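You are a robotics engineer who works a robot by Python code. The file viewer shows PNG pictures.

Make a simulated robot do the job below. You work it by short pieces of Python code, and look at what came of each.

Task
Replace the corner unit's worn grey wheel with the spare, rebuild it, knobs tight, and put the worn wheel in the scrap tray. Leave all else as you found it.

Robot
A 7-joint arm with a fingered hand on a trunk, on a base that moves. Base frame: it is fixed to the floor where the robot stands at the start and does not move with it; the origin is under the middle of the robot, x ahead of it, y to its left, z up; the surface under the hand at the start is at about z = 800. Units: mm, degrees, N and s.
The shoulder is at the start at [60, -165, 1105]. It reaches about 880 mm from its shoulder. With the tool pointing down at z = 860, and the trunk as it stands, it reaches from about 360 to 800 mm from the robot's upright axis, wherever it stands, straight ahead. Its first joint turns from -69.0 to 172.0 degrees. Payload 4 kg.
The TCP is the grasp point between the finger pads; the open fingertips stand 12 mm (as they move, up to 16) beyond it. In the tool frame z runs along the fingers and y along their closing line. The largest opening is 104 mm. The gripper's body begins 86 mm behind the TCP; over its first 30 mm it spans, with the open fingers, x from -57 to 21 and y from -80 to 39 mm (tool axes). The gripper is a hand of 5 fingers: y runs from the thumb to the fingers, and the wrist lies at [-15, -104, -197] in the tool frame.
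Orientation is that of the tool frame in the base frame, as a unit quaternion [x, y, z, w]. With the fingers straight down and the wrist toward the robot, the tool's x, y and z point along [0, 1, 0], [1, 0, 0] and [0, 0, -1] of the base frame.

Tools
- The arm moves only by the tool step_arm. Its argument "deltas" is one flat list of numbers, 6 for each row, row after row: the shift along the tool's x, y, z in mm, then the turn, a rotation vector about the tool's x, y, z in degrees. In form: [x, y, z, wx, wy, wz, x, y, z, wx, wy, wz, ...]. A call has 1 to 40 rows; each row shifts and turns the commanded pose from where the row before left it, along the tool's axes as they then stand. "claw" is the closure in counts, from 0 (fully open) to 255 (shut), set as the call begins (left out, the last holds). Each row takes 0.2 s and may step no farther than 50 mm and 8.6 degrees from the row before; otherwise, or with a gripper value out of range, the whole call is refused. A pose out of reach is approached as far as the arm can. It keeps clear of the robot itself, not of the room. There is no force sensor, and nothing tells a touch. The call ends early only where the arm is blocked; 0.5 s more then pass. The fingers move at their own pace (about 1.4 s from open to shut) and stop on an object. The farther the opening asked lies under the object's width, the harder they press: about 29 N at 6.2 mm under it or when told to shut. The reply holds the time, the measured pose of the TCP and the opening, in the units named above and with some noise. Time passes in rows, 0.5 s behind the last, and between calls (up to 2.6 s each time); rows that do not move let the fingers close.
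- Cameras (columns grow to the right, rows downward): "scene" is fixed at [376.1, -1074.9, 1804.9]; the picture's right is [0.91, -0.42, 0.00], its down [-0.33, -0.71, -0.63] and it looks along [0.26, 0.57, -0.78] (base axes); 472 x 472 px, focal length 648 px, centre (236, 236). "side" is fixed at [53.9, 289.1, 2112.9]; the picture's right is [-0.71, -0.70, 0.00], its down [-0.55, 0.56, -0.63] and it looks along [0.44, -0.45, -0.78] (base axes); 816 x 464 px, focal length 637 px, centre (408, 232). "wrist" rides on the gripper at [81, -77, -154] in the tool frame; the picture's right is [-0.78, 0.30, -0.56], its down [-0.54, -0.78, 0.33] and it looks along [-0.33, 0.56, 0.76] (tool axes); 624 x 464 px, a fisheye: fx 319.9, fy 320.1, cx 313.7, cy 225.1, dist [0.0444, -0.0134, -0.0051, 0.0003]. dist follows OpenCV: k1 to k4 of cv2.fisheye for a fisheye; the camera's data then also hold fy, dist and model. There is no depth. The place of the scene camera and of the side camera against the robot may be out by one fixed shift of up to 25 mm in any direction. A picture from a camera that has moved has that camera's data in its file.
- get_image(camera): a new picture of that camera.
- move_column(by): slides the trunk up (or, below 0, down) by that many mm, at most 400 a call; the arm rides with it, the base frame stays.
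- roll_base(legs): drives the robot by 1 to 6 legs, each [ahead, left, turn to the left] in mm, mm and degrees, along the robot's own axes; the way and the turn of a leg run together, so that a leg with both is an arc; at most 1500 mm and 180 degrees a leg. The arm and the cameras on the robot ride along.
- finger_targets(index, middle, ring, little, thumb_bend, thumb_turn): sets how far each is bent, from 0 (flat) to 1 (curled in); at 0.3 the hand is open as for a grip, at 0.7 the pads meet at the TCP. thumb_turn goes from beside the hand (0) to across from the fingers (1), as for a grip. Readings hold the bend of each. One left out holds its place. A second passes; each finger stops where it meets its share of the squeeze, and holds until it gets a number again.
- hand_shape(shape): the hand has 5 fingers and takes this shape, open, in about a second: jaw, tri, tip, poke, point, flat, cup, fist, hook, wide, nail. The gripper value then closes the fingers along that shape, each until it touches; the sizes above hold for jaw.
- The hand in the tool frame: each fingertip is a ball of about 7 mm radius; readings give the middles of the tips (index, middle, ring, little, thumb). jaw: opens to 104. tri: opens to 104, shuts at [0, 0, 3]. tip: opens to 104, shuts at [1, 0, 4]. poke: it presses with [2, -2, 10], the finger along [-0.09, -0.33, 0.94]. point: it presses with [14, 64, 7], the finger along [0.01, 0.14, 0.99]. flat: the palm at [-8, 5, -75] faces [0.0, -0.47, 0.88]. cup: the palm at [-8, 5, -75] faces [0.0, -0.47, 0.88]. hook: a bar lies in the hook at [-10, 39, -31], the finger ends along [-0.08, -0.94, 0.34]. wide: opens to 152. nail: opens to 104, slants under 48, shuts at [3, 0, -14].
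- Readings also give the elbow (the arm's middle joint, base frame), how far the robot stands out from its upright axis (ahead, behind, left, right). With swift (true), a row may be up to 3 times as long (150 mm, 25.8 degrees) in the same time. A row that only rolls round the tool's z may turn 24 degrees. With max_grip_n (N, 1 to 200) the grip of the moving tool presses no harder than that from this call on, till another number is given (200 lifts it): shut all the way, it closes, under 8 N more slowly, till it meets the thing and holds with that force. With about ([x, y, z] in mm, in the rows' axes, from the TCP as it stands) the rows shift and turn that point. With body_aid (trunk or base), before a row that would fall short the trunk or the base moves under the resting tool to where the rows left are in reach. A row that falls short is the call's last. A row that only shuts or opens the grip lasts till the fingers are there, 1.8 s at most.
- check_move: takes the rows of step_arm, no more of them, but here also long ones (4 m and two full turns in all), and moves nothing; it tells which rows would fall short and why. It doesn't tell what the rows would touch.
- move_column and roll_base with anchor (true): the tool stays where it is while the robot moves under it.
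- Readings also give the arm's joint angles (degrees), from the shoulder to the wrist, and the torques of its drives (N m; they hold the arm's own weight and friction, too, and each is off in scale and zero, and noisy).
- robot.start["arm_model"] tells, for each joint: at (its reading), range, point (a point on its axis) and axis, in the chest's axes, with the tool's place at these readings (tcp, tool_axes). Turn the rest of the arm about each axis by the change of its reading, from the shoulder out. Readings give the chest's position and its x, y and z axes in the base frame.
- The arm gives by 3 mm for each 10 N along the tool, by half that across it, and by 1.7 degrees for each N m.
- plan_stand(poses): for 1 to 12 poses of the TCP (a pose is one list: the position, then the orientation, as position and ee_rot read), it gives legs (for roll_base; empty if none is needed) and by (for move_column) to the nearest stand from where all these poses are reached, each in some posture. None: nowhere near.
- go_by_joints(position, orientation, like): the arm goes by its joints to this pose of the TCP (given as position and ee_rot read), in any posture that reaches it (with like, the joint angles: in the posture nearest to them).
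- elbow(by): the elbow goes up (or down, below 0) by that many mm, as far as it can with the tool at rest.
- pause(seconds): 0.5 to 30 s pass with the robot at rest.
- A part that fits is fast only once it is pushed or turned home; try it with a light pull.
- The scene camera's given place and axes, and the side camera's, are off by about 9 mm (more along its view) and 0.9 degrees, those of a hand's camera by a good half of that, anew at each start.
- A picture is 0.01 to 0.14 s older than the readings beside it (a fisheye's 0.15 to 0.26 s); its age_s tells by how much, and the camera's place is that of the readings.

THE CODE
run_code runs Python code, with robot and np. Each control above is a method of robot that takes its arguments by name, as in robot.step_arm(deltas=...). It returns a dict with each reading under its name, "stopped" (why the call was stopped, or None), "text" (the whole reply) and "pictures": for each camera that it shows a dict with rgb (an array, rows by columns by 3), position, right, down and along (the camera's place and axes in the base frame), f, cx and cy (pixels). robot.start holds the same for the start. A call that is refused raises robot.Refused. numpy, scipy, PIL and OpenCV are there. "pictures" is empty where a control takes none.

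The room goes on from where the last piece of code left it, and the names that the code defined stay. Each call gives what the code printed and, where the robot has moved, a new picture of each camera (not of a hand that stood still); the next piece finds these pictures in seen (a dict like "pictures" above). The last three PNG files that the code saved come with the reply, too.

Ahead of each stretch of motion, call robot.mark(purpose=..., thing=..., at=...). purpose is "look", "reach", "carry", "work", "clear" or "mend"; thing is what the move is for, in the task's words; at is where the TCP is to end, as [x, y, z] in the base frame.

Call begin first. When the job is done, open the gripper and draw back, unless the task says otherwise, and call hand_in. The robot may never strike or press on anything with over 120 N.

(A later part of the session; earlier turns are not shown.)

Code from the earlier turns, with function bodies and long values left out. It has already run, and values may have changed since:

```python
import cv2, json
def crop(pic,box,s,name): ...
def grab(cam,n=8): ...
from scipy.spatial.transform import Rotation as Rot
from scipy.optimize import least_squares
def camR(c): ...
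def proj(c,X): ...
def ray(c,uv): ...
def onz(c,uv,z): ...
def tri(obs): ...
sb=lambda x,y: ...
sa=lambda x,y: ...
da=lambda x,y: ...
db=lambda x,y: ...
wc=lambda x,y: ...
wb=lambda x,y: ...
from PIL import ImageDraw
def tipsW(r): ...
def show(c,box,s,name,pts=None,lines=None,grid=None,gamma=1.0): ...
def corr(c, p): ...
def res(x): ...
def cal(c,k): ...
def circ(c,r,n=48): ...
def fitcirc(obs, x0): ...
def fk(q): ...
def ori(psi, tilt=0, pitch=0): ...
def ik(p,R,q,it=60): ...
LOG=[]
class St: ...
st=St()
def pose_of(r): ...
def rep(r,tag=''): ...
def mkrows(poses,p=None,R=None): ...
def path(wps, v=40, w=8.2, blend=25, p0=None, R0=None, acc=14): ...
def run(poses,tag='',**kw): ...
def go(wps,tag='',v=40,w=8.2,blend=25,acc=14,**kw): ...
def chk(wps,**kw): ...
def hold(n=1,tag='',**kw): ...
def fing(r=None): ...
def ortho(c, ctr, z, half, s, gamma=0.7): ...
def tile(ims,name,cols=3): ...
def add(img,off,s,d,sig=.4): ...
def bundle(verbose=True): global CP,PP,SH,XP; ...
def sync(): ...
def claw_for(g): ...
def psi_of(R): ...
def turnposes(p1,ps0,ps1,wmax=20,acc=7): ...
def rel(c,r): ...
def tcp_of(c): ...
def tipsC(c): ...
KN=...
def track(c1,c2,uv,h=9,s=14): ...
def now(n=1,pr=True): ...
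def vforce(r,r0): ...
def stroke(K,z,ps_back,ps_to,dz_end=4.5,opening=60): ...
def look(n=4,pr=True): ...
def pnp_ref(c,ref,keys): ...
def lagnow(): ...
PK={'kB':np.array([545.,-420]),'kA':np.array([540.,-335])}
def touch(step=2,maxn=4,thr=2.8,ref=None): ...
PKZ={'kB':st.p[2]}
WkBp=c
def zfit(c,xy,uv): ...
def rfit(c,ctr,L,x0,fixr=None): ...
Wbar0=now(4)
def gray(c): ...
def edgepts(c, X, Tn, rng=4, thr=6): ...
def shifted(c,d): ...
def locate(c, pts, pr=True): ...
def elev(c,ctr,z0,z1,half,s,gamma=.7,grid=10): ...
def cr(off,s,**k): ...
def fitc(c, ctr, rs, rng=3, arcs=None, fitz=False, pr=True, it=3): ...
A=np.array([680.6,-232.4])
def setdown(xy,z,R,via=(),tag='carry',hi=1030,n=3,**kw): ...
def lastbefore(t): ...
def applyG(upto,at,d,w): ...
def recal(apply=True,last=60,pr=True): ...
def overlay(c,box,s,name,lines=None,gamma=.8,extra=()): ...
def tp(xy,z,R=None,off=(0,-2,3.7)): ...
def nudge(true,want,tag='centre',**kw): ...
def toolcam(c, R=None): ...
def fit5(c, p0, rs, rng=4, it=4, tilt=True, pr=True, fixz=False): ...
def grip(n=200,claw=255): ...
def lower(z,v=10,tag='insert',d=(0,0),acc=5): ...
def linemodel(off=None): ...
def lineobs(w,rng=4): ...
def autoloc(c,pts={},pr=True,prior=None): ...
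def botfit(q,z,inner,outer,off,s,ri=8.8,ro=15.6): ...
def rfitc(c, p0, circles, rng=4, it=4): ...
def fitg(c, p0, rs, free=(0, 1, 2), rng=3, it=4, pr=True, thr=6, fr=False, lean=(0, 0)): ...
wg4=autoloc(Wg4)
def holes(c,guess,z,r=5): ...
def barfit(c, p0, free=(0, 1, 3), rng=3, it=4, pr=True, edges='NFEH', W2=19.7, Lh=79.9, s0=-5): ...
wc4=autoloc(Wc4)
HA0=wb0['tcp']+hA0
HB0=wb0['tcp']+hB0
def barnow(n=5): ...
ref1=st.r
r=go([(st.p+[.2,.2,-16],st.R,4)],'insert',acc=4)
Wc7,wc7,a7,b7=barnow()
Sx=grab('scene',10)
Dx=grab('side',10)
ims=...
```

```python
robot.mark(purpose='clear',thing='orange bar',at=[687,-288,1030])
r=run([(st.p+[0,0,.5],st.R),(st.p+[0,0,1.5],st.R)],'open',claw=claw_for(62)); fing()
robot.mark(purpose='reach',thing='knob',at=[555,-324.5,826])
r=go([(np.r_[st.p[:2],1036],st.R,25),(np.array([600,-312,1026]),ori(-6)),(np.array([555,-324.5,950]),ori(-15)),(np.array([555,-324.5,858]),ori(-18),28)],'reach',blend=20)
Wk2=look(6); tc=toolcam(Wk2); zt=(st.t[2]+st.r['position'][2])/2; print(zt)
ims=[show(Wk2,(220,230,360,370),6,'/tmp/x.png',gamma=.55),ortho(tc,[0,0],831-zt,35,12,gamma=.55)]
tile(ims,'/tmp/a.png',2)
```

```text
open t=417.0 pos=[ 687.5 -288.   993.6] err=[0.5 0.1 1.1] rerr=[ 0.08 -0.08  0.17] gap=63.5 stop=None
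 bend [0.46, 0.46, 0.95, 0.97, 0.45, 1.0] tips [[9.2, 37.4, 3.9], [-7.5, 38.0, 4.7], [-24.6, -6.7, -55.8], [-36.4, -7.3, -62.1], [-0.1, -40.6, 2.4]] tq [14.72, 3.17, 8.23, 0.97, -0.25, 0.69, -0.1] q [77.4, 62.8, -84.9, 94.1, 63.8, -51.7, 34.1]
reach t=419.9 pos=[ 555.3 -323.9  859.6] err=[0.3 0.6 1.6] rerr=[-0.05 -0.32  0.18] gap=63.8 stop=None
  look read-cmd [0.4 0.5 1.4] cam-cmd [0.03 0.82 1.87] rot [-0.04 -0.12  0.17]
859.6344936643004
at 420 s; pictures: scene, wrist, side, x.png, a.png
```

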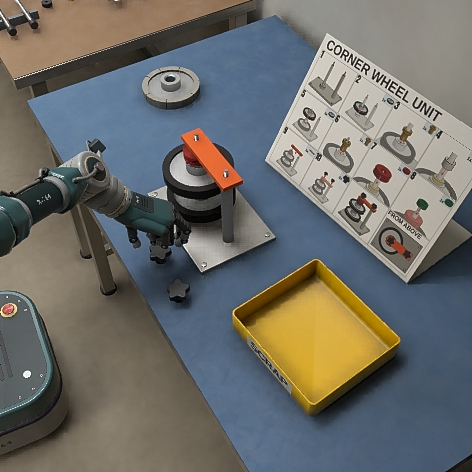

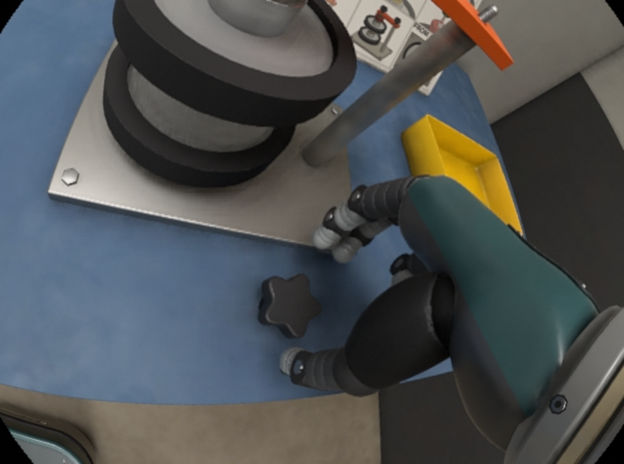

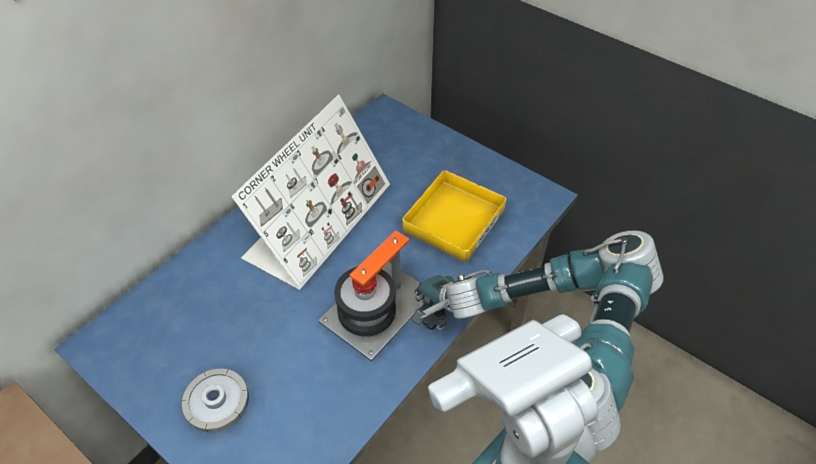

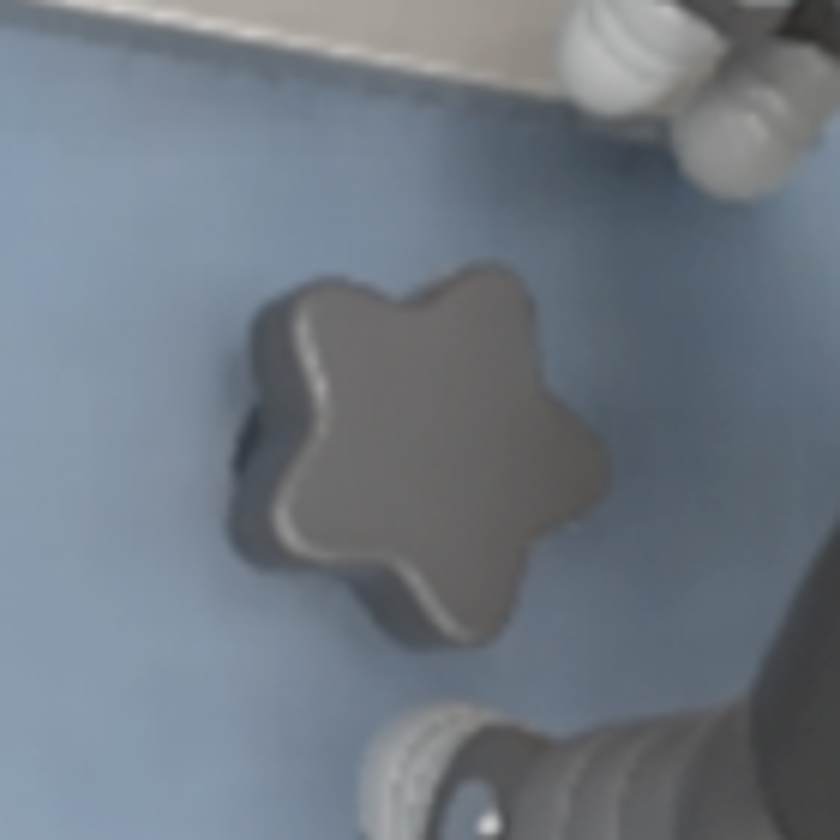

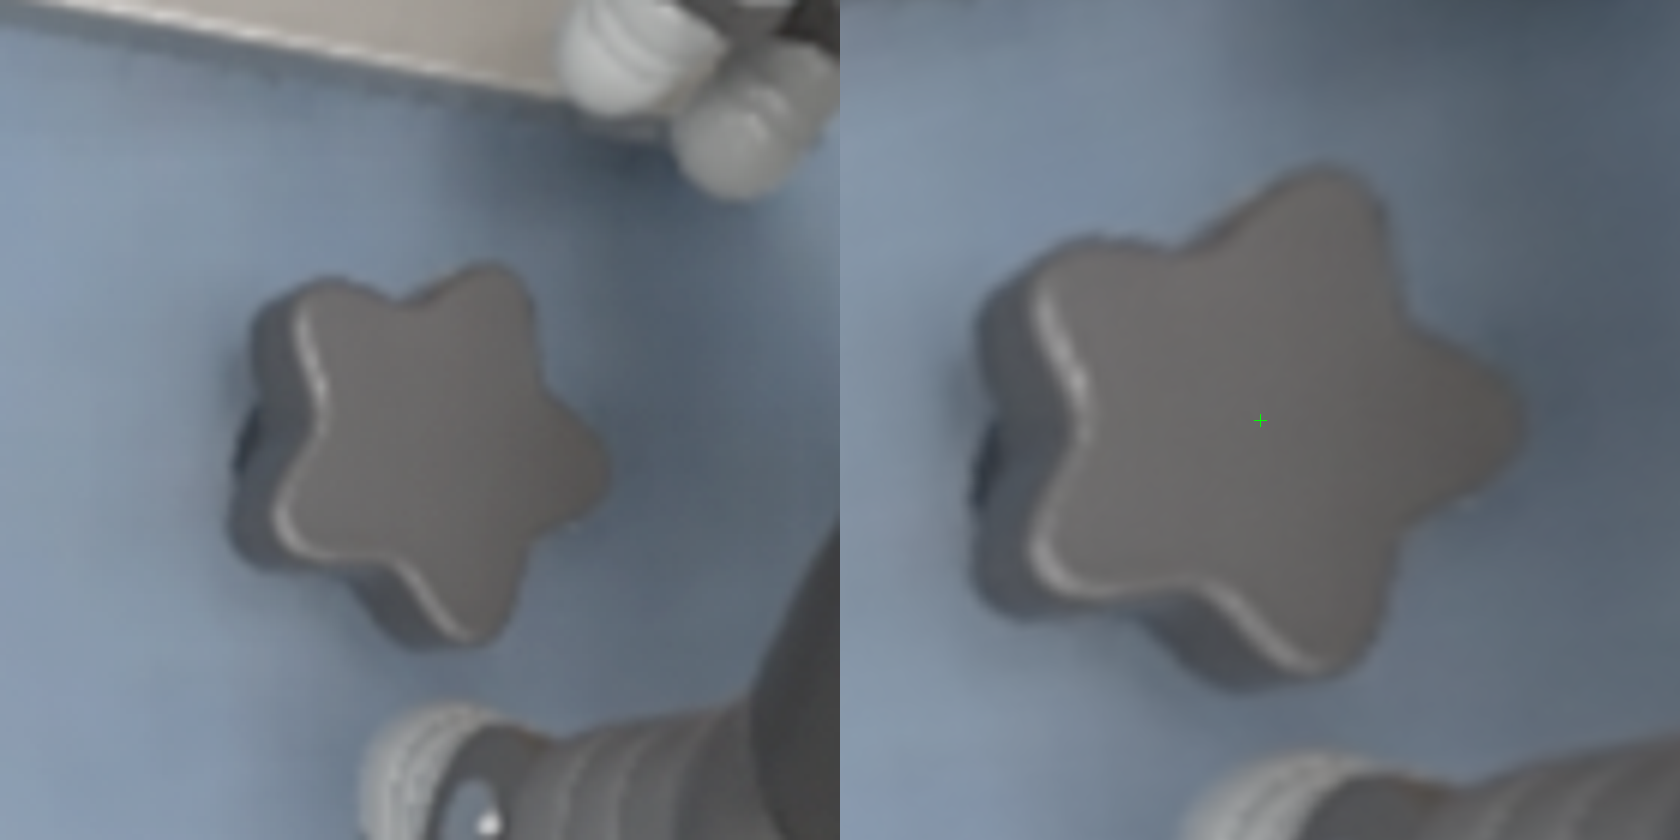

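```python
KS=dict(R0=18.6,a=3.4,b=0.3,h=14.,rb=11.,H=29.)
def kpts(q,th,dz,S_):
    r_=S_[0]+S_[1]*np.cos(5*th)+S_[2]*np.cos(10*th); L=np.c_[r_*np.cos(th),r_*np.sin(th),0*th+dz]
    return (Rot.from_rotvec(np.radians([q[4],q[5],0]))*Rot.from_euler('z',q[3],degrees=True)).apply(L)+q[:3]
def kbase(q,th,rb,H):
    L=np.c_[rb*np.cos(th),rb*np.sin(th),0*th-H]
    return (Rot.from_rotvec(np.radians([q[4],q[5],0]))*Rot.from_euler('z',q[3],degrees=True)).apply(L)+q[:3]
def knobfit(c,p0,psi,free=(0,1,2,3),shape=False,gripped=True,rng=3,it=5,pr=True,thr=2.0,ex=None):
    # p: top centre xyz, lobe angle, lean x, lean y ; psi: the hand's angle (for what the fingers hide)
    p=np.r_[p0,np.zeros(6-len(p0)),KS['R0'],KS['a'],KS['b'],KS['h']].astype(float); idx=list(free)+([6,7,8,9] if shape else [])
    th=np.radians(np.arange(0,360,2.))
    for k in range(it):
        T=proj(c,kpts(p,th,-.7,p[6:9])); Bt=proj(c,kpts(p,th,-p[9],p[6:9])); o=np.minimum(T.min(0),Bt.min(0))-6; s=8
        m=np.zeros((int(130*s),int(130*s)),np.uint8)
        for u_ in np.linspace(0,1,14): cv2.fillPoly(m,[np.round((T*(1-u_)+Bt*u_-o)*s).astype(np.int32)],1)
        cv2.fillPoly(m,[np.round((proj(c,kbase(p,th,KS['rb']+.7,KS['H']))-o)*s).astype(np.int32)],1)
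        dt=cv2.distanceTransform(m,cv2.DIST_L2,3)/s
        rel=(np.degrees(th)+p[3]-psi+180)%360-180
        E=[]
        for j,(U,dz) in enumerate(((T,-.7),(Bt,-p[9]))):
            ij=np.round((U-o)*s).astype(int); v=dt[ij[:,1],ij[:,0]]<.3
            if gripped: v&=~(((rel>-42)&(rel<(66 if j==0 else 50)))|(np.abs(rel)>150)|(rel<-128))
            if ex is not None: v&=~ex(rel)
            if v.sum()<2: continue
            X=kpts(p,th[v],dz,p[6:9]); Tn=kpts(p,th[v]+.01,dz,p[6:9])-X; Tn/=np.linalg.norm(Tn,axis=1)[:,None]
            uv,n,ok=edgepts(c,X,Tn,rng if k<3 else 1.5,thr); E.append((j,th[v][ok],uv[ok],n[ok]))
        def f(v):
            q=p.copy(); q[idx]=v
            return np.concatenate([((proj(c,kpts(q,t_,-.7 if j==0 else -q[9],q[6:9]))-uv)*n).sum(1) for j,t_,uv,n in E if len(t_)])
        s_=least_squares(f,p[idx],loss='soft_l1',f_scale=.3); p[idx]=s_.x
    if pr: print('  knob',p[:6],p[6:] if shape else '','rel',round((p[3]-psi+36)%72-36,1),'n',[len(e[1]) for e in E],'med',np.median(np.abs(s_.fun)).round(2),'| base',kbase(p,np.array([0.]),0,KS['H'])[0])
    thc=np.radians(np.arange(0,361,2.))
    return p,[kpts(p,thc,-.7,p[6:9]),kpts(p,thc,-p[9],p[6:9]),kbase(p,thc,KS['rb'],KS['H'])]
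k2,L=knobfit(tc,[0,0,830-zt,-18],-18,free=(0,1,3),shape=True,gripped=False)
show(tc,(230,250,340,350),9,'/tmp/a.png',gamma=.55,lines=L)
```

```text
knob [  0.29  -0.87 -29.63 -18.88   0.     0.  ] [19.16  3.33  0.13 12.13] rel -0.9 n [97, 65] med 0.12 | base [  0.29  -0.87 -58.63]
at 420 s; pictures: a.png
```

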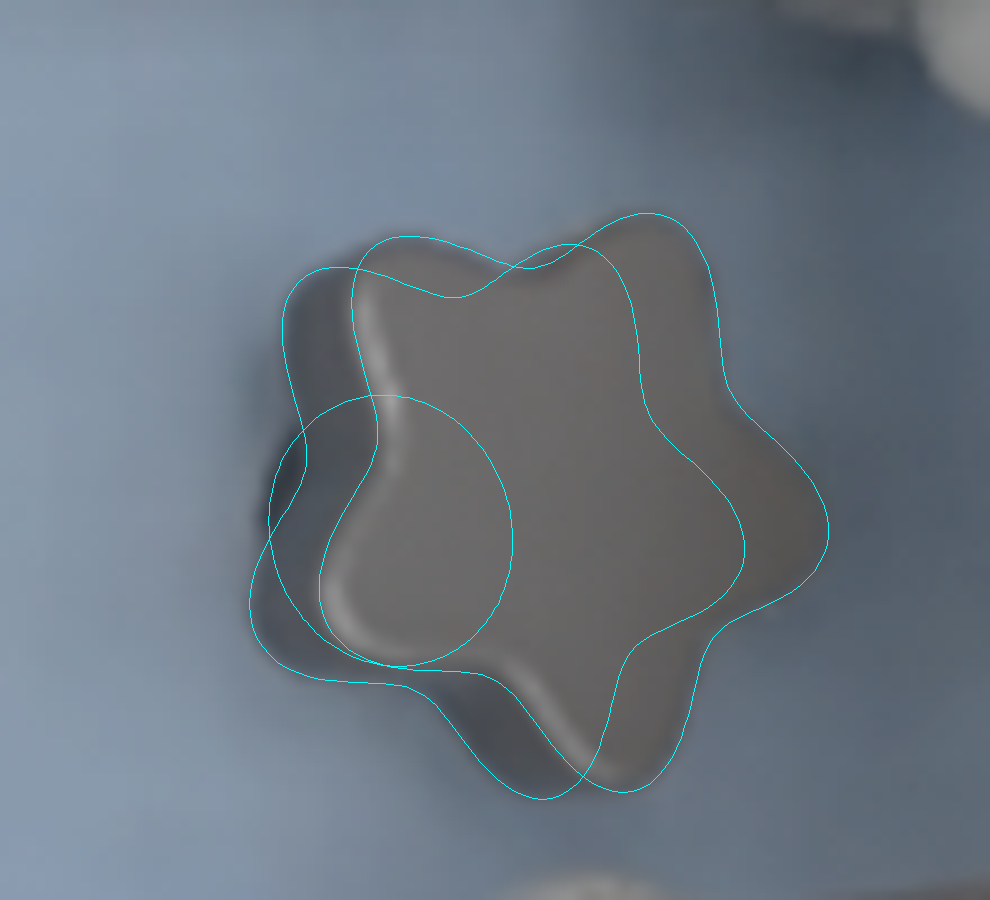

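```python
KS.update(R0=k2[6],a=k2[7],b=k2[8],h=k2[9],rb=11.5)
ims=[];KF={}
for n_,g_,z0,x0 in [('W3',False,-1,(-1,0)),('W4',True,1,(0,0)),('W6',True,1,(0,0)),('WkB',True,1,(0,0)),('W7',True,2,(0,0)),('W8',False,1,(-2.5,-1))]:
    c_=globals()[n_]; p_,R_=tcp_of(c_); ps=psi_of(R_); print(n_,p_,round(ps,1))
    t_=toolcam(c_); k_,L=knobfit(t_,[*x0,z0,ps],ps,gripped=g_); KF[n_]=k_
    kk,_=knobfit(t_,k_[:4],ps,gripped=g_,free=(0,1,2,3,4,5))
    print('   abs',p_+k_[:3])
    ims.append(show(t_,(260,240,380,360),5,'/tmp/x.png',gamma=.55,lines=L))
tile(ims,'/tmp/a.png',3)
```

```text
W3 [ 693.55 -341.83 1020.54] -81.8
  knob [ -2.31  -0.89  -0.57 -83.49   0.     0.  ]  rel -1.7 n [96, 58] med 0.19 | base [ -2.31  -0.89 -29.57]
  knob [ -2.31  -1.04  -0.84 -83.86   0.03   0.91]  rel -2.0 n [97, 55] med 0.16 | base [ -2.77  -1.02 -29.83]
   abs [ 691.24 -342.72 1019.97]
W4 [ 692.26 -340.8  1019.03] -83.1
  knob [ -0.5   -1.22   2.9  -83.97   0.     0.  ]  rel -0.8 n [45, 23] med 0.21 | base [ -0.5   -1.22 -26.1 ]
  knob [ -0.52  -1.13   2.95 -83.76  -0.6   -0.33]  rel -0.6 n [45, 23] med 0.23 | base [ -0.36  -1.44 -26.05]
   abs [ 691.76 -342.01 1021.93]
W6 [ 690.04 -342.54 1019.05] 96.7
  knob [ 1.05  2.66  0.63 94.34  0.    0.  ]  rel -2.3 n [44, 24] med 0.08 | base [  1.05   2.66 -28.37]
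  knob [ 1.1   2.93  0.18 93.78 -0.34 -1.18]  rel -2.9 n [44, 25] med 0.07 | base [  1.7    2.76 -28.81]
   abs [ 691.09 -339.89 1019.68]
WkB [ 692.95 -342.13 1061.2 ] 96.7
  knob [  0.39   1.39   4.03 102.51   0.     0.  ]  rel 5.8 n [47, 2] med 0.17 | base [  0.39   1.39 -24.97]
  knob [ 2.99  5.08 -0.11 99.23 -2.89 -0.38]  rel 2.5 n [47, 19] med 0.14 | base [  3.18   3.62 -29.07]
   abs [ 693.34 -340.74 1065.23]
W7 [ 545.12 -419.18  828.12] -0.4
  knob [-1.76  2.25  8.48  5.67  0.    0.  ]  rel 6.1 n [45, 11] med 0.26 | base [ -1.76   2.25 -20.52]
  knob [  0.89   0.08   2.68   2.88 -10.07   4.18]  rel 3.3 n [48, 14] med 0.24 | base [ -1.21  -4.99 -25.79]
   abs [ 543.37 -416.93  836.61]
W8 [ 683.53 -231.46 1018.33] -83.2
  knob [ -2.98  -1.72   2.07 -83.79   0.     0.  ]  rel -0.6 n [96, 50] med 0.16 | base [ -2.98  -1.72 -26.93]
  knob [ -2.96  -1.84   1.9  -84.16   0.35   0.87]  rel -1.0 n [96, 47] med 0.16 | base [ -3.4   -1.66 -27.09]
   abs [ 680.55 -233.19 1020.4 ]
at 420 s; pictures: x.png, a.png
```

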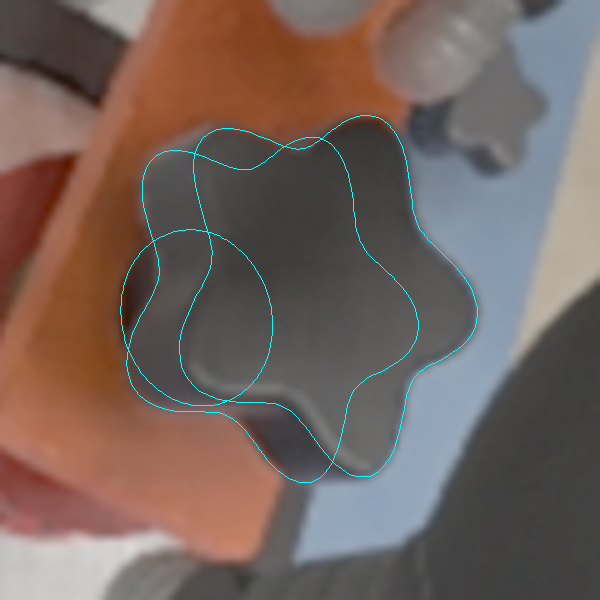

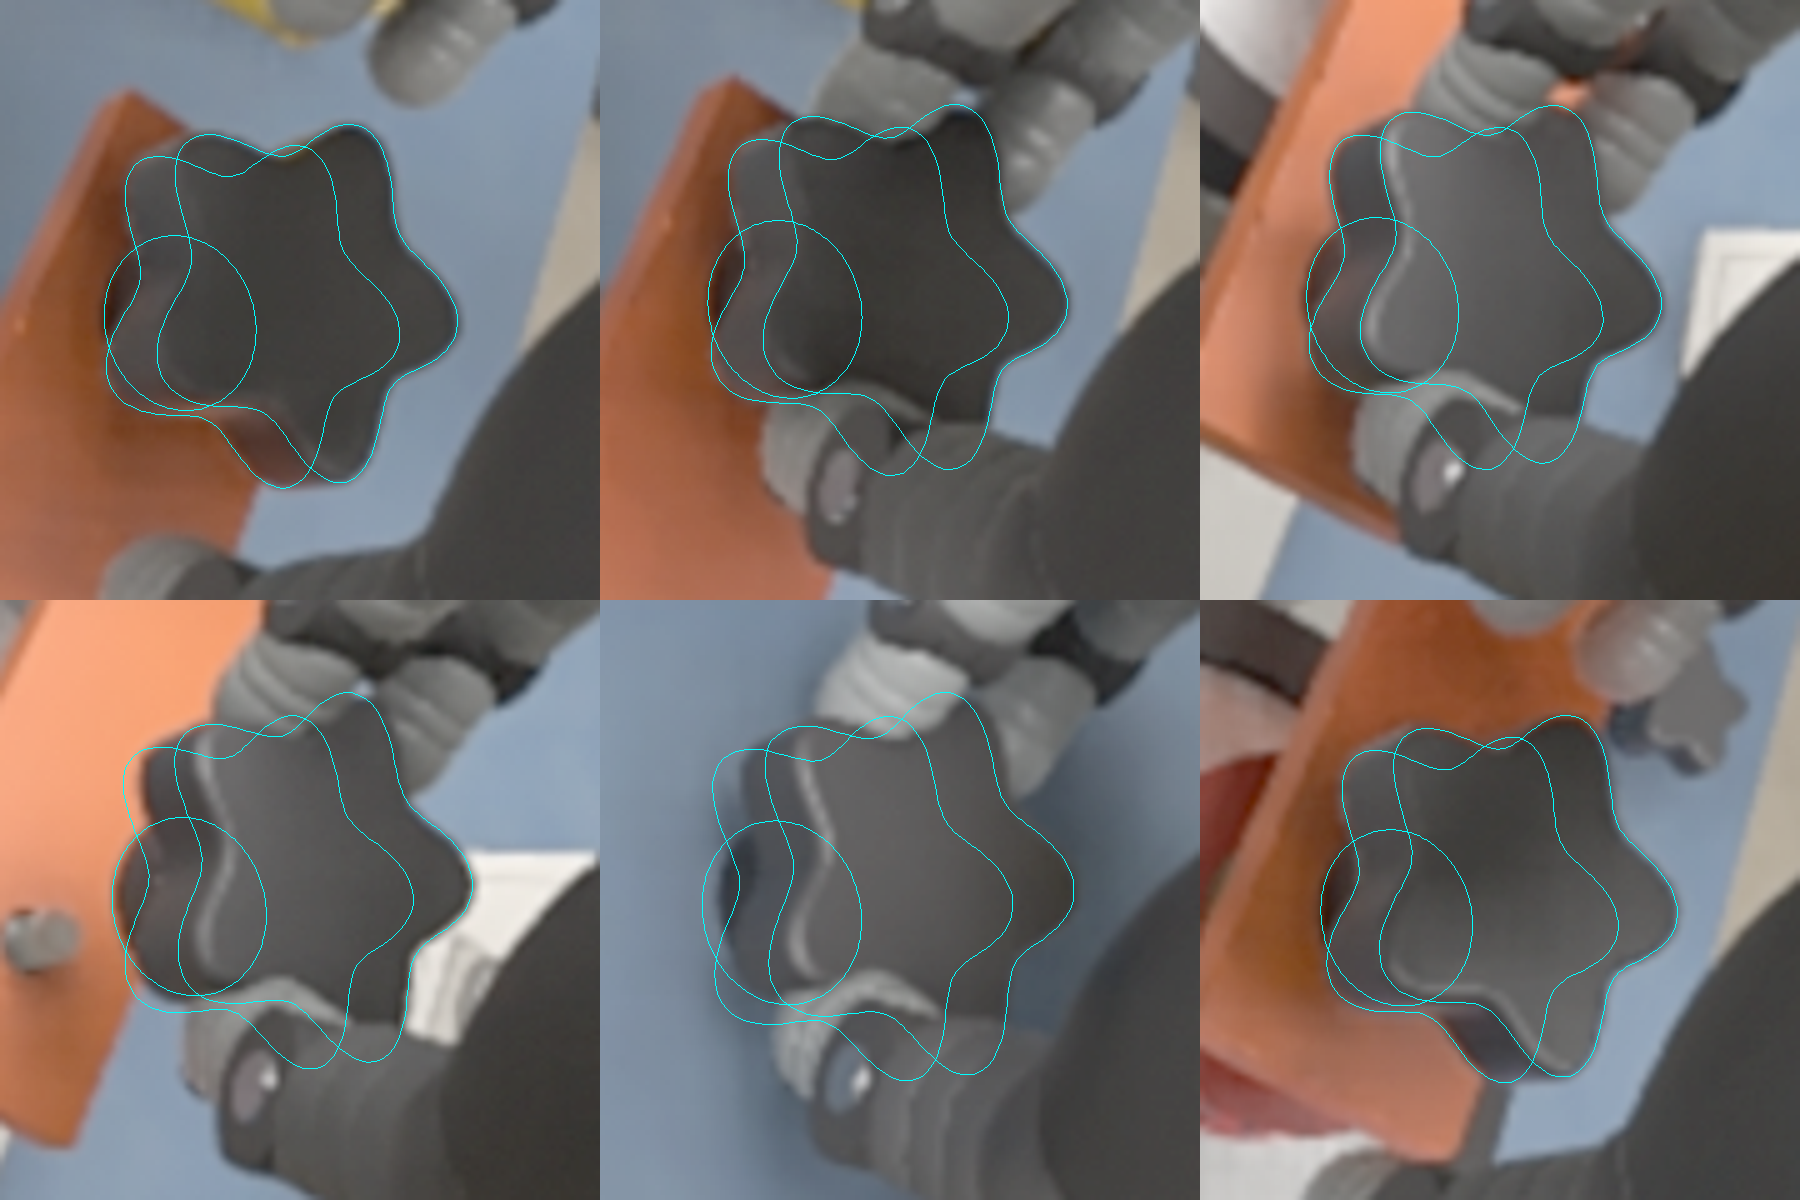

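```python
r=go([(np.r_[st.p[:2]+[-.8,.2],825.2],ori(-19),14)],'reach',acc=6)
Wk3=look(4); ps=psi_of(st.tR); k3,L=knobfit(toolcam(Wk3),[1,-.5,3,-19],ps,gripped=False)
if abs(k3[2]-3.2)<2.2 and np.linalg.norm(k3[:2]-[1.1,-.9])<2.2:
    r=grip(9); Wk4=now(4); t_=toolcam(Wk4)
    k4,L=knobfit(t_,k3[:4],ps); k4f,L=knobfit(t_,k4[:4],ps,free=(0,1,2,3,4,5))
    show(t_,(260,240,380,360),7,'/tmp/a.png',gamma=.55,lines=L)
```

```text
reach t=421.6 pos=[ 553.4 -323.   828. ] err=[-0.8  1.3  2.8] rerr=[ 0.13 -0.19 -0.22] gap=63.8 stop=None
  look read-cmd [0.6 1.6 2.5] cam-cmd [-0.58  0.44  3.24] rot [ 0.06 -0.06 -0.22]
  knob [  2.2   -0.78   1.11 -18.65   0.     0.  ]  rel 0.6 n [94, 60] med 0.16 | base [  2.2   -0.78 -27.89]
grip t=424.1 pos=[ 554.6 -322.6  827.4] err=[0.4 1.7 2.2] rerr=[ 0.07 -0.09 -0.22] gap=30.2 stop=None
grip t=424.7 pos=[ 554.7 -322.6  827.4] err=[0.5 1.7 2.2] rerr=[ 0.07 -0.09 -0.22] gap=30.2 stop=None
 bend [0.6, 0.61, 1.0, 1.0, 0.55, 1.0] tips [[10.2, 19.0, 3.8], [-9.2, 19.0, 4.4], [-25.0, -5.5, -63.4], [-36.6, -6.1, -70.3], [0.3, -26.4, 3.6]] tq [10.34, 6.84, 6.36, 2.13, -0.55, 0.14, -0.09] q [57.8, 71.6, -94.1, 109.5, 23.3, -52.0, 88.3]
  true [ 553.5  -323.74  828.22] true-cmd [-0.7   0.56  3.02] rot [ 0.07 -0.04 -0.2 ]
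  knob [ -2.76   0.9    2.31 -18.02   0.     0.  ]  rel 1.2 n [46, 23] med 0.15 | base [ -2.76   0.9  -26.69]
  knob [ -2.32   0.4    1.08 -18.89  -2.18   1.5 ]  rel 0.3 n [46, 23] med 0.11 | base [ -3.08  -0.7  -27.88]
at 425 s; pictures: scene, wrist, side, a.png
```

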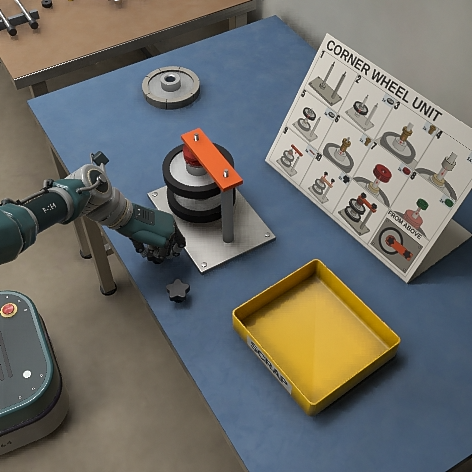

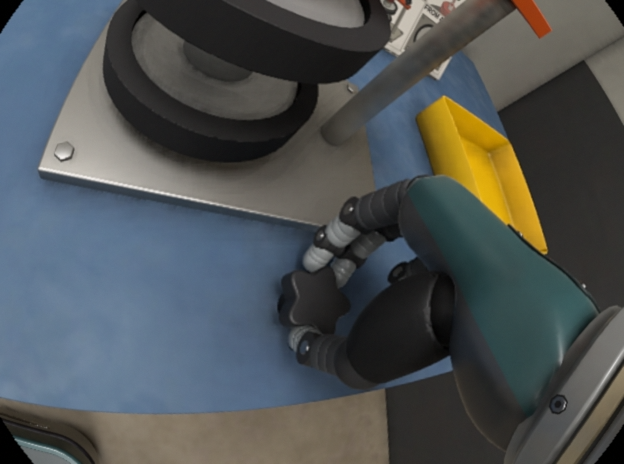

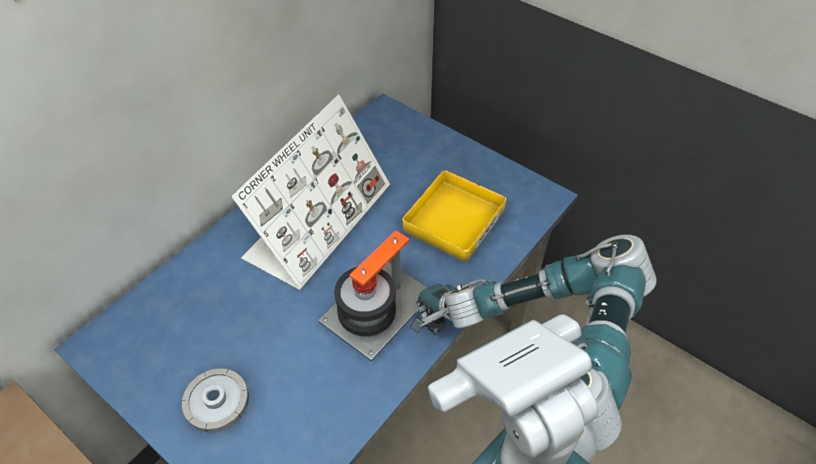

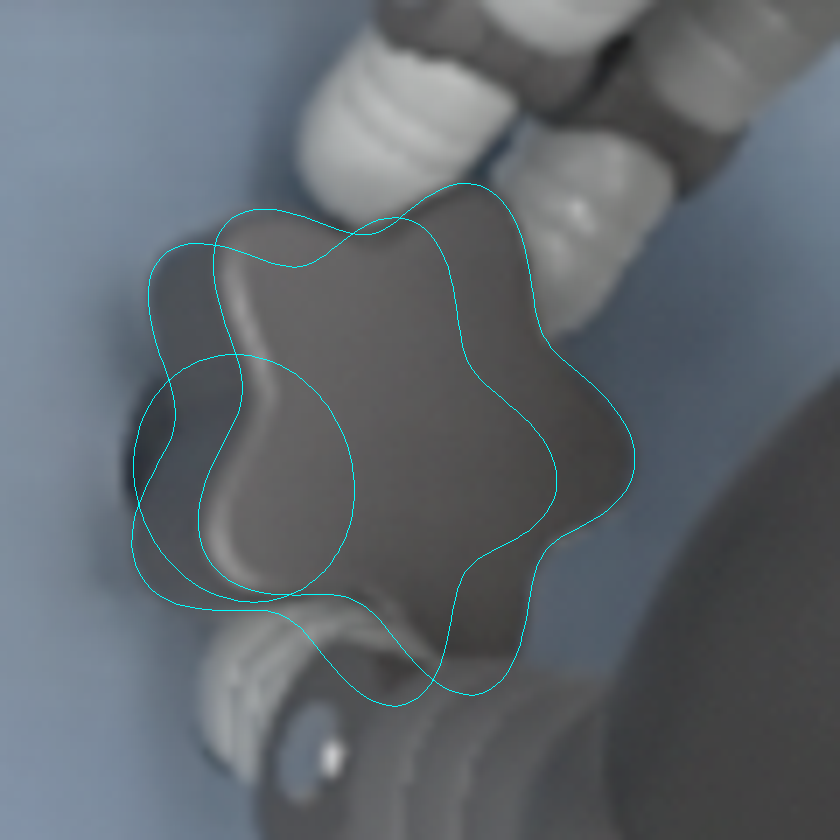

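```python
def ux(ps): a=np.radians(ps); return np.array([-np.sin(a),np.cos(a)]),np.array([np.cos(a),np.sin(a)])   # tool x, tool y in the base plane
def toT(v,ps): x_,y_=ux(ps); return np.array([v[:2]@x_,v[:2]@y_])
def toB(o,ps): x_,y_=ux(ps); return o[0]*x_+o[1]*y_
o=toT(k4,-19.2); print(o)
AK=np.array([680.9,-232.8]); BK=np.array([691.9,-341.6])
tgt=AK-toB(o,115.5)
wps=[(np.r_[st.p[:2],850],st.R,12),(np.r_[st.p[:2],965],ori(8),30),(np.array([600,-288,1052]),ori(52)),(np.r_[tgt,1056],ori(110)),(np.r_[tgt,1036.5],ori(115.5),10)]
chk(wps)
robot.mark(purpose='carry',thing='knob',at=[*map(float,tgt),1023])
r=go(wps,'carry',blend=20); fing()
Wk5=look(6); t_=toolcam(Wk5); ps=psi_of(st.tR)
k5,L=knobfit(t_,[*toB(o,ps),2,ps],ps); k5f,L=knobfit(t_,k5[:4],ps,free=(0,1,2,3,4,5))
show(t_,(230,230,380,360),7,'/tmp/a.png',gamma=.55,lines=L)
```

```text
[-0.06 -2.9 ]
21 every row is in reach
fingertips at the last pose, as now bent (base frame): [[662.0, -216.0, 1034.0], [680.0, -209.0, 1034.0], [704.0, -223.0, 1103.0], [715.0, -220.0, 1108.0], [691.0, -253.0, 1035.0]]
carry t=429.4 pos=[ 680.4 -231.7 1039.5] err=[ 0.8  -1.49  3.  ] rerr=[-0.06 -0.25 -0.21] gap=30.3 stop=None
 bend [0.6, 0.61, 1.0, 1.0, 0.55, 1.0] tips [[10.2, 19.0, 3.8], [-9.2, 19.0, 4.4], [-24.4, -4.7, -65.7], [-36.9, -5.8, -70.5], [0.3, -26.4, 3.6]] tq [19.52, 0.19, 5.66, 1.17, 0.76, 0.01, -0.04] q [84.0, 36.4, -78.9, 46.8, 117.2, -100.6, -101.4]
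  look read-cmd [ 1.1  -0.99  2.9 ] cam-cmd [ 0.44 -0.28  4.4 ] rot [-0.11 -0.27 -0.25]
  knob [  1.89  -1.93   0.9  116.12   0.     0.  ]  rel 0.9 n [46, 22] med 0.11 | base [  1.89  -1.93 -28.1 ]
  knob [  1.7   -1.52   0.4  115.02  -0.96  -2.4 ]  rel -0.2 n [45, 25] med 0.06 | base [  2.92  -2.01 -28.57]
at 430 s; pictures: scene, wrist, side, a.png
```

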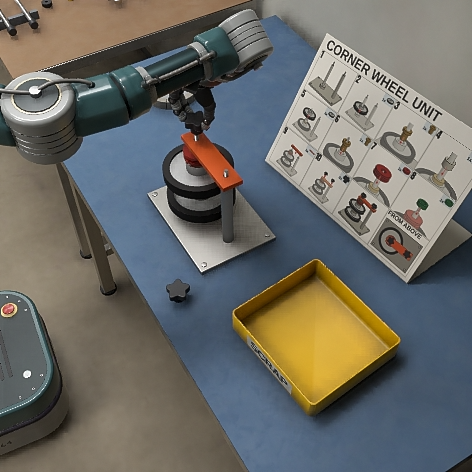

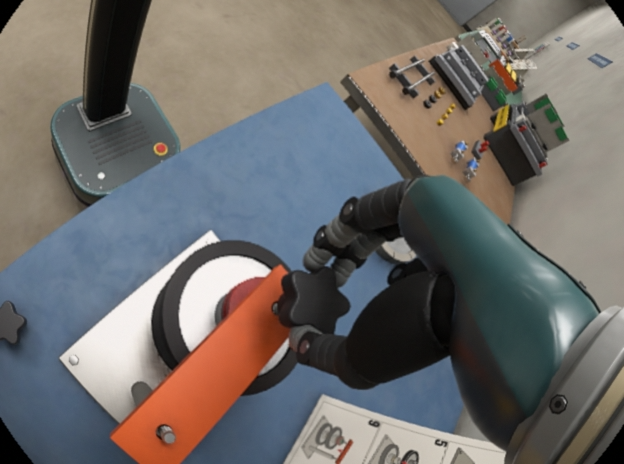

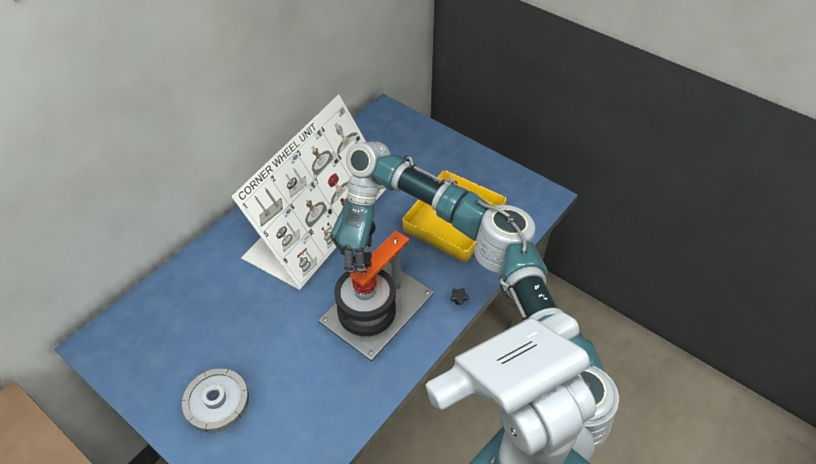

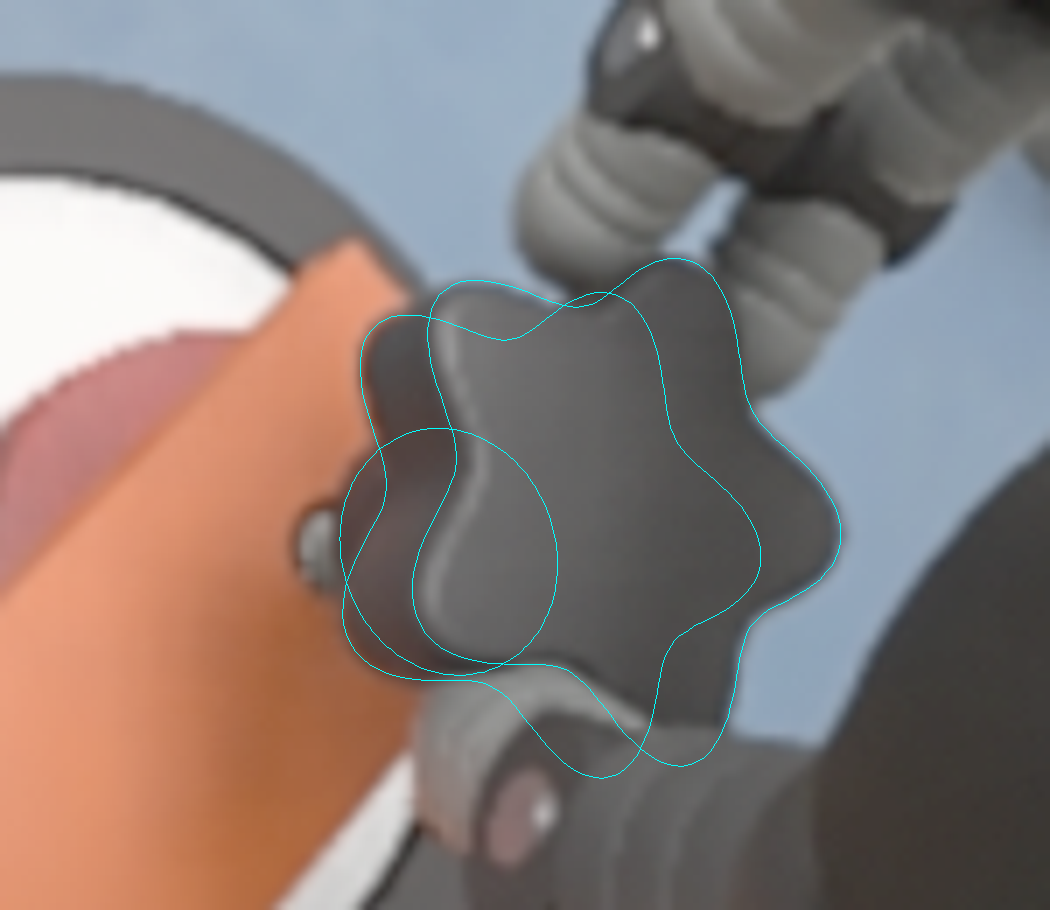

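```python
def barfit2(c,p0,segs,free=(0,1,2,3),rng=3,it=4,pr=True):
    # level bar top: centre, psi; segs: ((w0,s0),(w1,s1)) edges in the bar's axes (s toward the shaft)
    p=np.array(p0,float); idx=list(free); Rz=lambda q:Rot.from_euler('z',q[3],degrees=True); Md=[]
    for a_,b_ in segs:
        a_=np.r_[a_,0.];b_=np.r_[b_,0.]; n=max(5,int(np.linalg.norm(b_-a_)/2)); Md.append((a_+np.linspace(0,1,n)[:,None]*(b_-a_),np.tile((b_-a_)/np.linalg.norm(b_-a_),(n,1))))
    for k in range(it):
        E=[]
        for L,T in Md:
            uv,n,ok=edgepts(c,Rz(p).apply(L)+p[:3],Rz(p).apply(T),rng if k<2 else 1.5); E.append((L[ok],uv[ok],n[ok]))
        L=np.vstack([e[0] for e in E]);uv=np.vstack([e[1] for e in E]);n=np.vstack([e[2] for e in E])
        def f(v):
            q=p.copy(); q[idx]=v; return ((proj(c,Rz(q).apply(L)+q[:3])-uv)*n).sum(1)
        s_=least_squares(f,p[idx],loss='soft_l1',f_scale=.3); p[idx]=s_.x
    hA,hB=Rz(p).apply([[0,55,0],[0,-55,0.]])+p[:3]; o_=np.cumsum([0]+[len(e[0]) for e in E])
    if pr: print('  bar',p,'A',hA,'B',hB,[(len(e[0]),float(np.median(s_.fun[o_[i]:o_[i+1]]).round(2))) for i,e in enumerate(E) if len(e[0])])
    return p,hA,hB,[Rz(p).apply(L)+p[:3] for L,T in Md]
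T5=tcp_of(Wk5)[0]; print(T5)
wk5=autoloc(Wk5)
segs=[((-20,-76),(-20,76)),((20,-60),(20,38)),((-17,-80),(-2,-80)),((-18,80),(-12,80))]
bb,hA,hB,L=barfit2(t_,[*(np.array([686,-287,992])-T5),5.7],segs)
sB,L2=fitg(t_,hB+[0,0,11.5],[(0,2.9,0,356)],free=(0,1),rng=2,thr=2)
u5=np.array([-np.sin(np.radians(bb[3])),np.cos(np.radians(bb[3]))])
print('stud A from B',sB[:2]+110*u5,'from plate',A-wk5['tcp'][:2])
show(t_,(90,240,360,464),4,'/tmp/a.png',lines=L+L2+[circ(hA,4.8),circ(hB,4.8)])
```

```text
[ 680.04 -230.49 1040.9 ]
  autoloc shift [-1.25 -2.45 -1.29] tcp [ 678.79 -232.94 1039.61] sd [0.14 0.19 0.49] [(0, 3), (1, 0), (2, 19), (3, 24), (4, 9)] med 0.2
  bar [  5.51 -56.25 -48.4    5.85] A [ -0.1   -1.54 -48.4 ] B [  11.11 -110.96  -48.4 ] [(57, -0.03), (49, -0.02), (7, -0.01), (5, 0.07)]
  fitg [  12.24 -110.47  -36.9     0.      0.  ]  n [87] med 0.19
stud A from B [ 1.03 -1.04] from plate [1.81 0.54]
at 430 s; pictures: a.png
```

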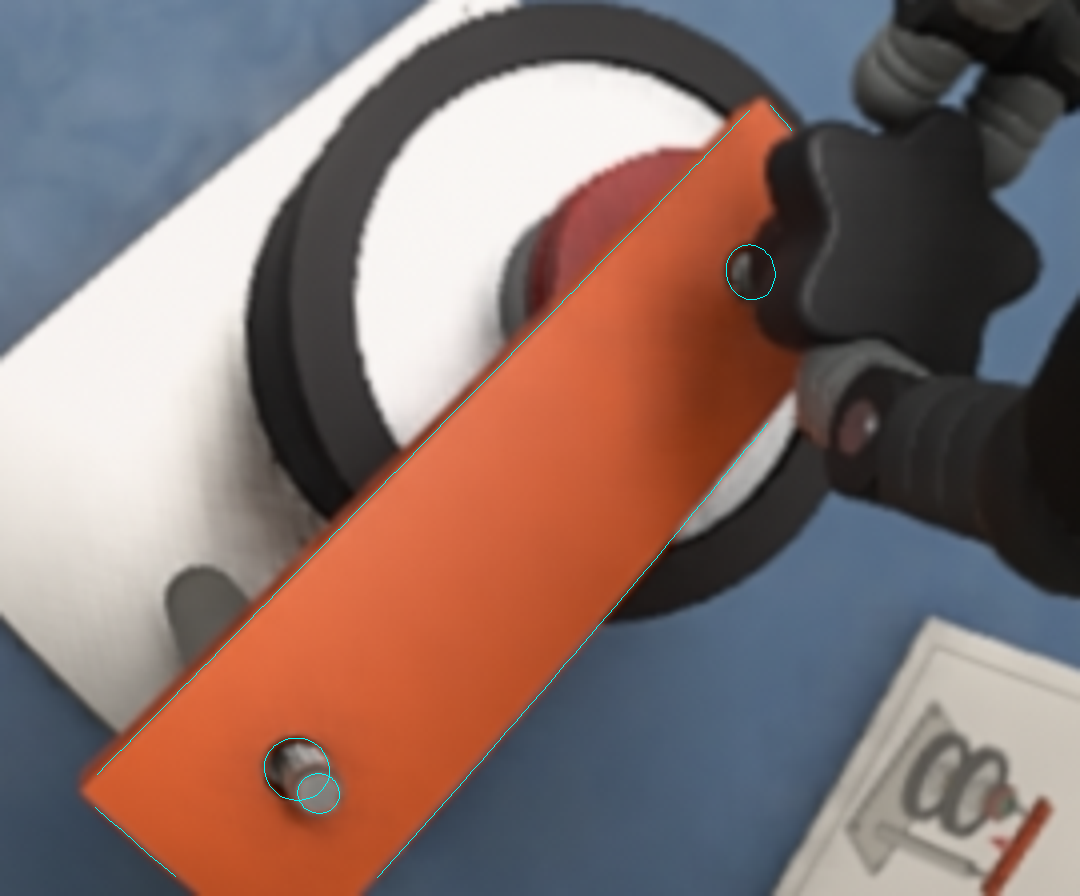

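```python
ref0=st.r
r=go([(st.p+[-1.1,1.0,-5],st.R,4),(st.p+[-1.1,1.0,-13],st.R,2.6)],'insert',acc=4,blend=2); print('  f',vforce(r,ref0)[1])
Wk6=look(6); t_=toolcam(Wk6); ps=psi_of(st.tR); T6=tcp_of(Wk6)[0]
k6,L=knobfit(t_,k5[:4],ps); k6f,L=knobfit(t_,k6[:4],ps,free=(0,1,2,3,4,5))
segs=[((-20,-70),(-20,76)),((20,-50),(20,38)),((-17,-80),(-10,-80)),((-18,80),(-13,80))]
bb6,hA,hB,L2=barfit2(t_,bb+[1.1,-1,13,0],segs)
print(vforce(st.r,ref0)[1],'base over bar',k6[2]-29-bb6[2])
show(t_,(230,230,380,360),7,'/tmp/a.png',gamma=.55,lines=L+L2)
```

```text
insert t=431.2 pos=[ 680.7 -227.7 1023.6] err=[2.2  1.51 0.1 ] rerr=[-0.06 -0.25 -0.32] gap=30.3 stop=None
  f [-0.02  0.38 -0.91]
  look read-cmd [2.2  1.91 0.  ] cam-cmd [-0.1   0.33  2.48] rot [-0.15 -0.2  -0.22]
  knob [  1.82  -2.03   1.05 116.05   0.     0.  ]  rel 0.8 n [46, 22] med 0.11 | base [  1.82  -2.03 -27.95]
  knob [  1.63  -1.55   0.44 114.82  -1.01  -2.71]  rel -0.5 n [45, 25] med 0.07 | base [  3.    -2.07 -28.52]
  bar [  6.55 -57.84 -33.97   6.1 ] A [  0.7   -3.15 -33.97] B [  12.39 -112.52  -33.97] [(49, -0.15), (44, 0.18), (4, -0.5), (5, 0.79)]
[0.08 0.11 0.  ] base over bar 6.01542774293166
at 432 s; pictures: scene, wrist, side, a.png
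```

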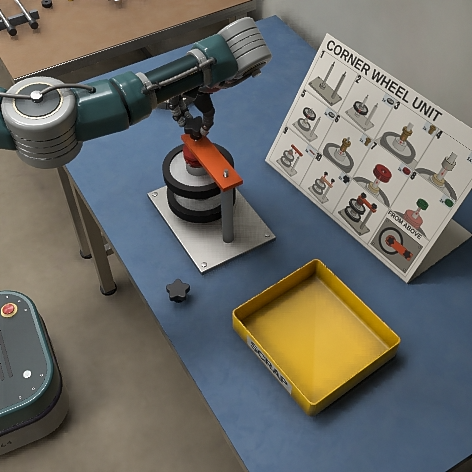

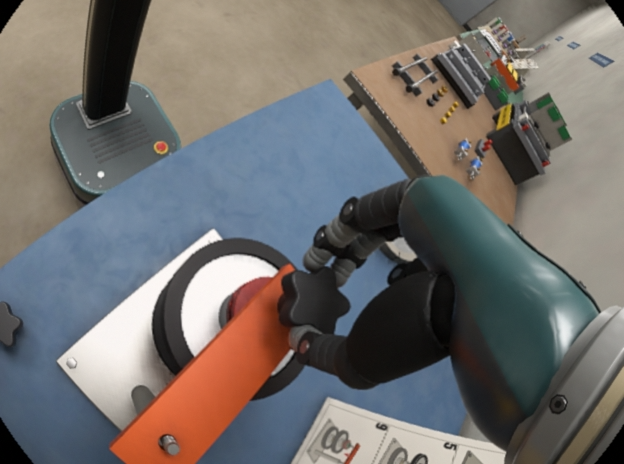

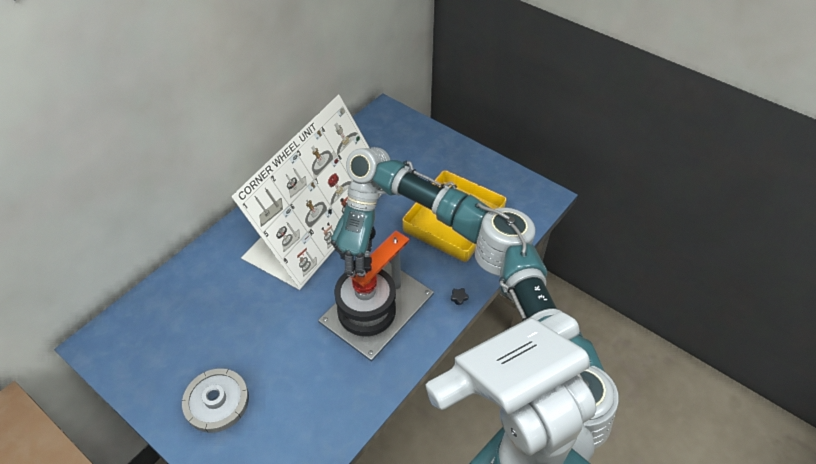

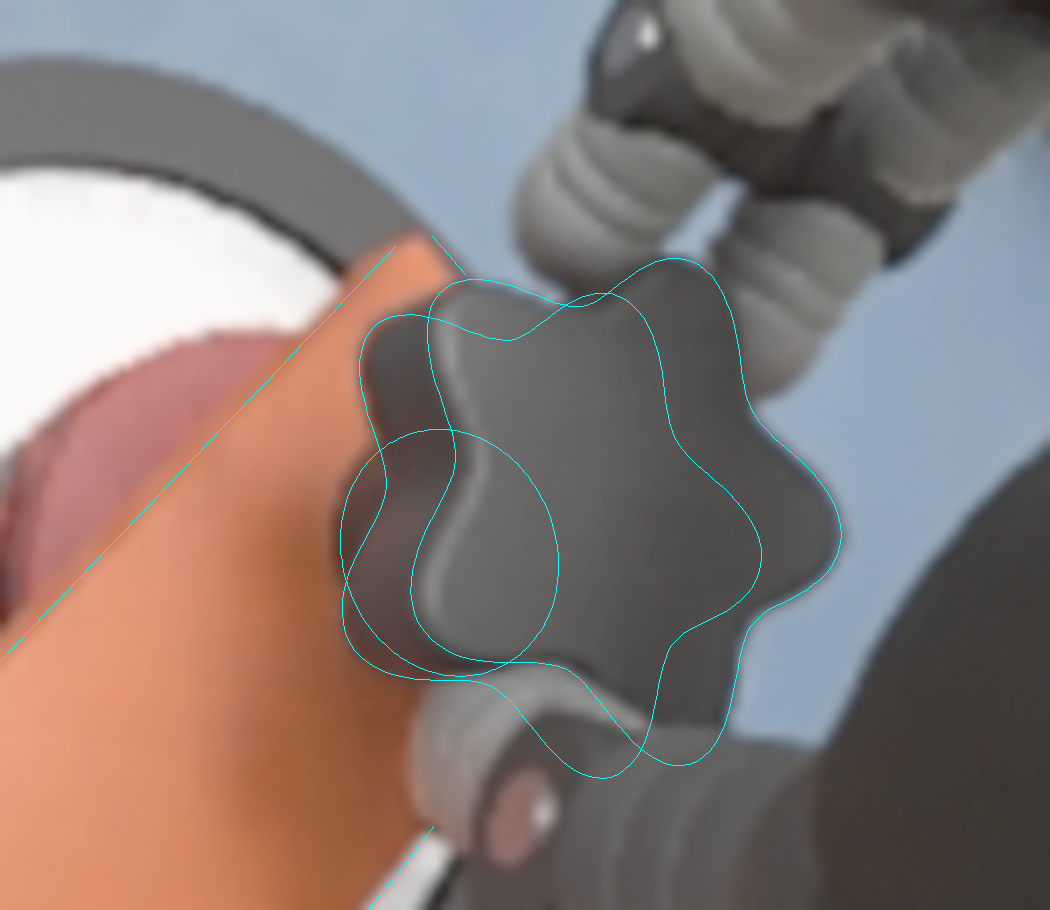

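```python
ref1=st.r
print(touch(2.0,2,thr=2.5))
Wk7=look(6); t_=toolcam(Wk7); ps=psi_of(st.tR)
k7,L=knobfit(t_,k6[:4],ps); k7f,L=knobfit(t_,k7[:4],ps,free=(0,1,2,3,4,5))
bb7,hA,hB,L2=barfit2(t_,bb6+[0,0,2,0],segs)
print(vforce(st.r,ref1)[1],'base over bar',k7[2]-29-bb7[2]); fing()
show(t_,(230,230,380,360),7,'/tmp/a.png',gamma=.55,lines=L+L2)
```

```text
touch t=432.2 pos=[ 678.8 -228.4 1023.6] err=[0.3  0.81 2.1 ] rerr=[-0.06 -0.25 -0.32] gap=30.3 stop=None
   f [-0.36 -0.12 -1.1 ]
touch t=432.6 pos=[ 680.5 -228.1 1022.2] err=[2.   1.11 2.7 ] rerr=[-0.06 -0.25 -0.32] gap=30.3 stop=None
   f [-1.3  -0.79 -2.35]
False
  look read-cmd [1.9  1.01 2.7 ] cam-cmd [0.62 0.12 3.56] rot [-0.07 -0.26 -0.26]
  knob [  2.08  -1.97   1.36 116.02   0.     0.  ]  rel 0.8 n [46, 22] med 0.15 | base [  2.08  -1.97 -27.64]
  knob [  2.05  -1.46   0.49 115.1   -0.08  -2.33]  rel -0.1 n [45, 24] med 0.13 | base [  3.22  -1.5  -28.48]
  bar [  6.36 -57.73 -31.43   5.88] A [  0.72  -3.02 -31.43] B [  11.99 -112.44  -31.43] [(48, -0.09), (42, 0.09), (3, -0.97), (5, 0.4)]
[-2.26 -1.16 -3.01] base over bar 3.7882231926686565
 bend [0.61, 0.61, 1.0, 1.0, 0.55, 1.0] tips [[8.9, 19.2, 4.1], [-9.2, 19.0, 4.4], [-24.4, -4.7, -65.7], [-36.9, -5.8, -70.5], [0.3, -26.4, 3.6]] tq [17.55, 1.89, 4.72, 0.9, 0.42, -0.52, -0.04] q [82.2, 36.4, -78.6, 47.2, 116.7, -99.2, -102.0]
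at 433 s; pictures: scene, wrist, side, a.png
```

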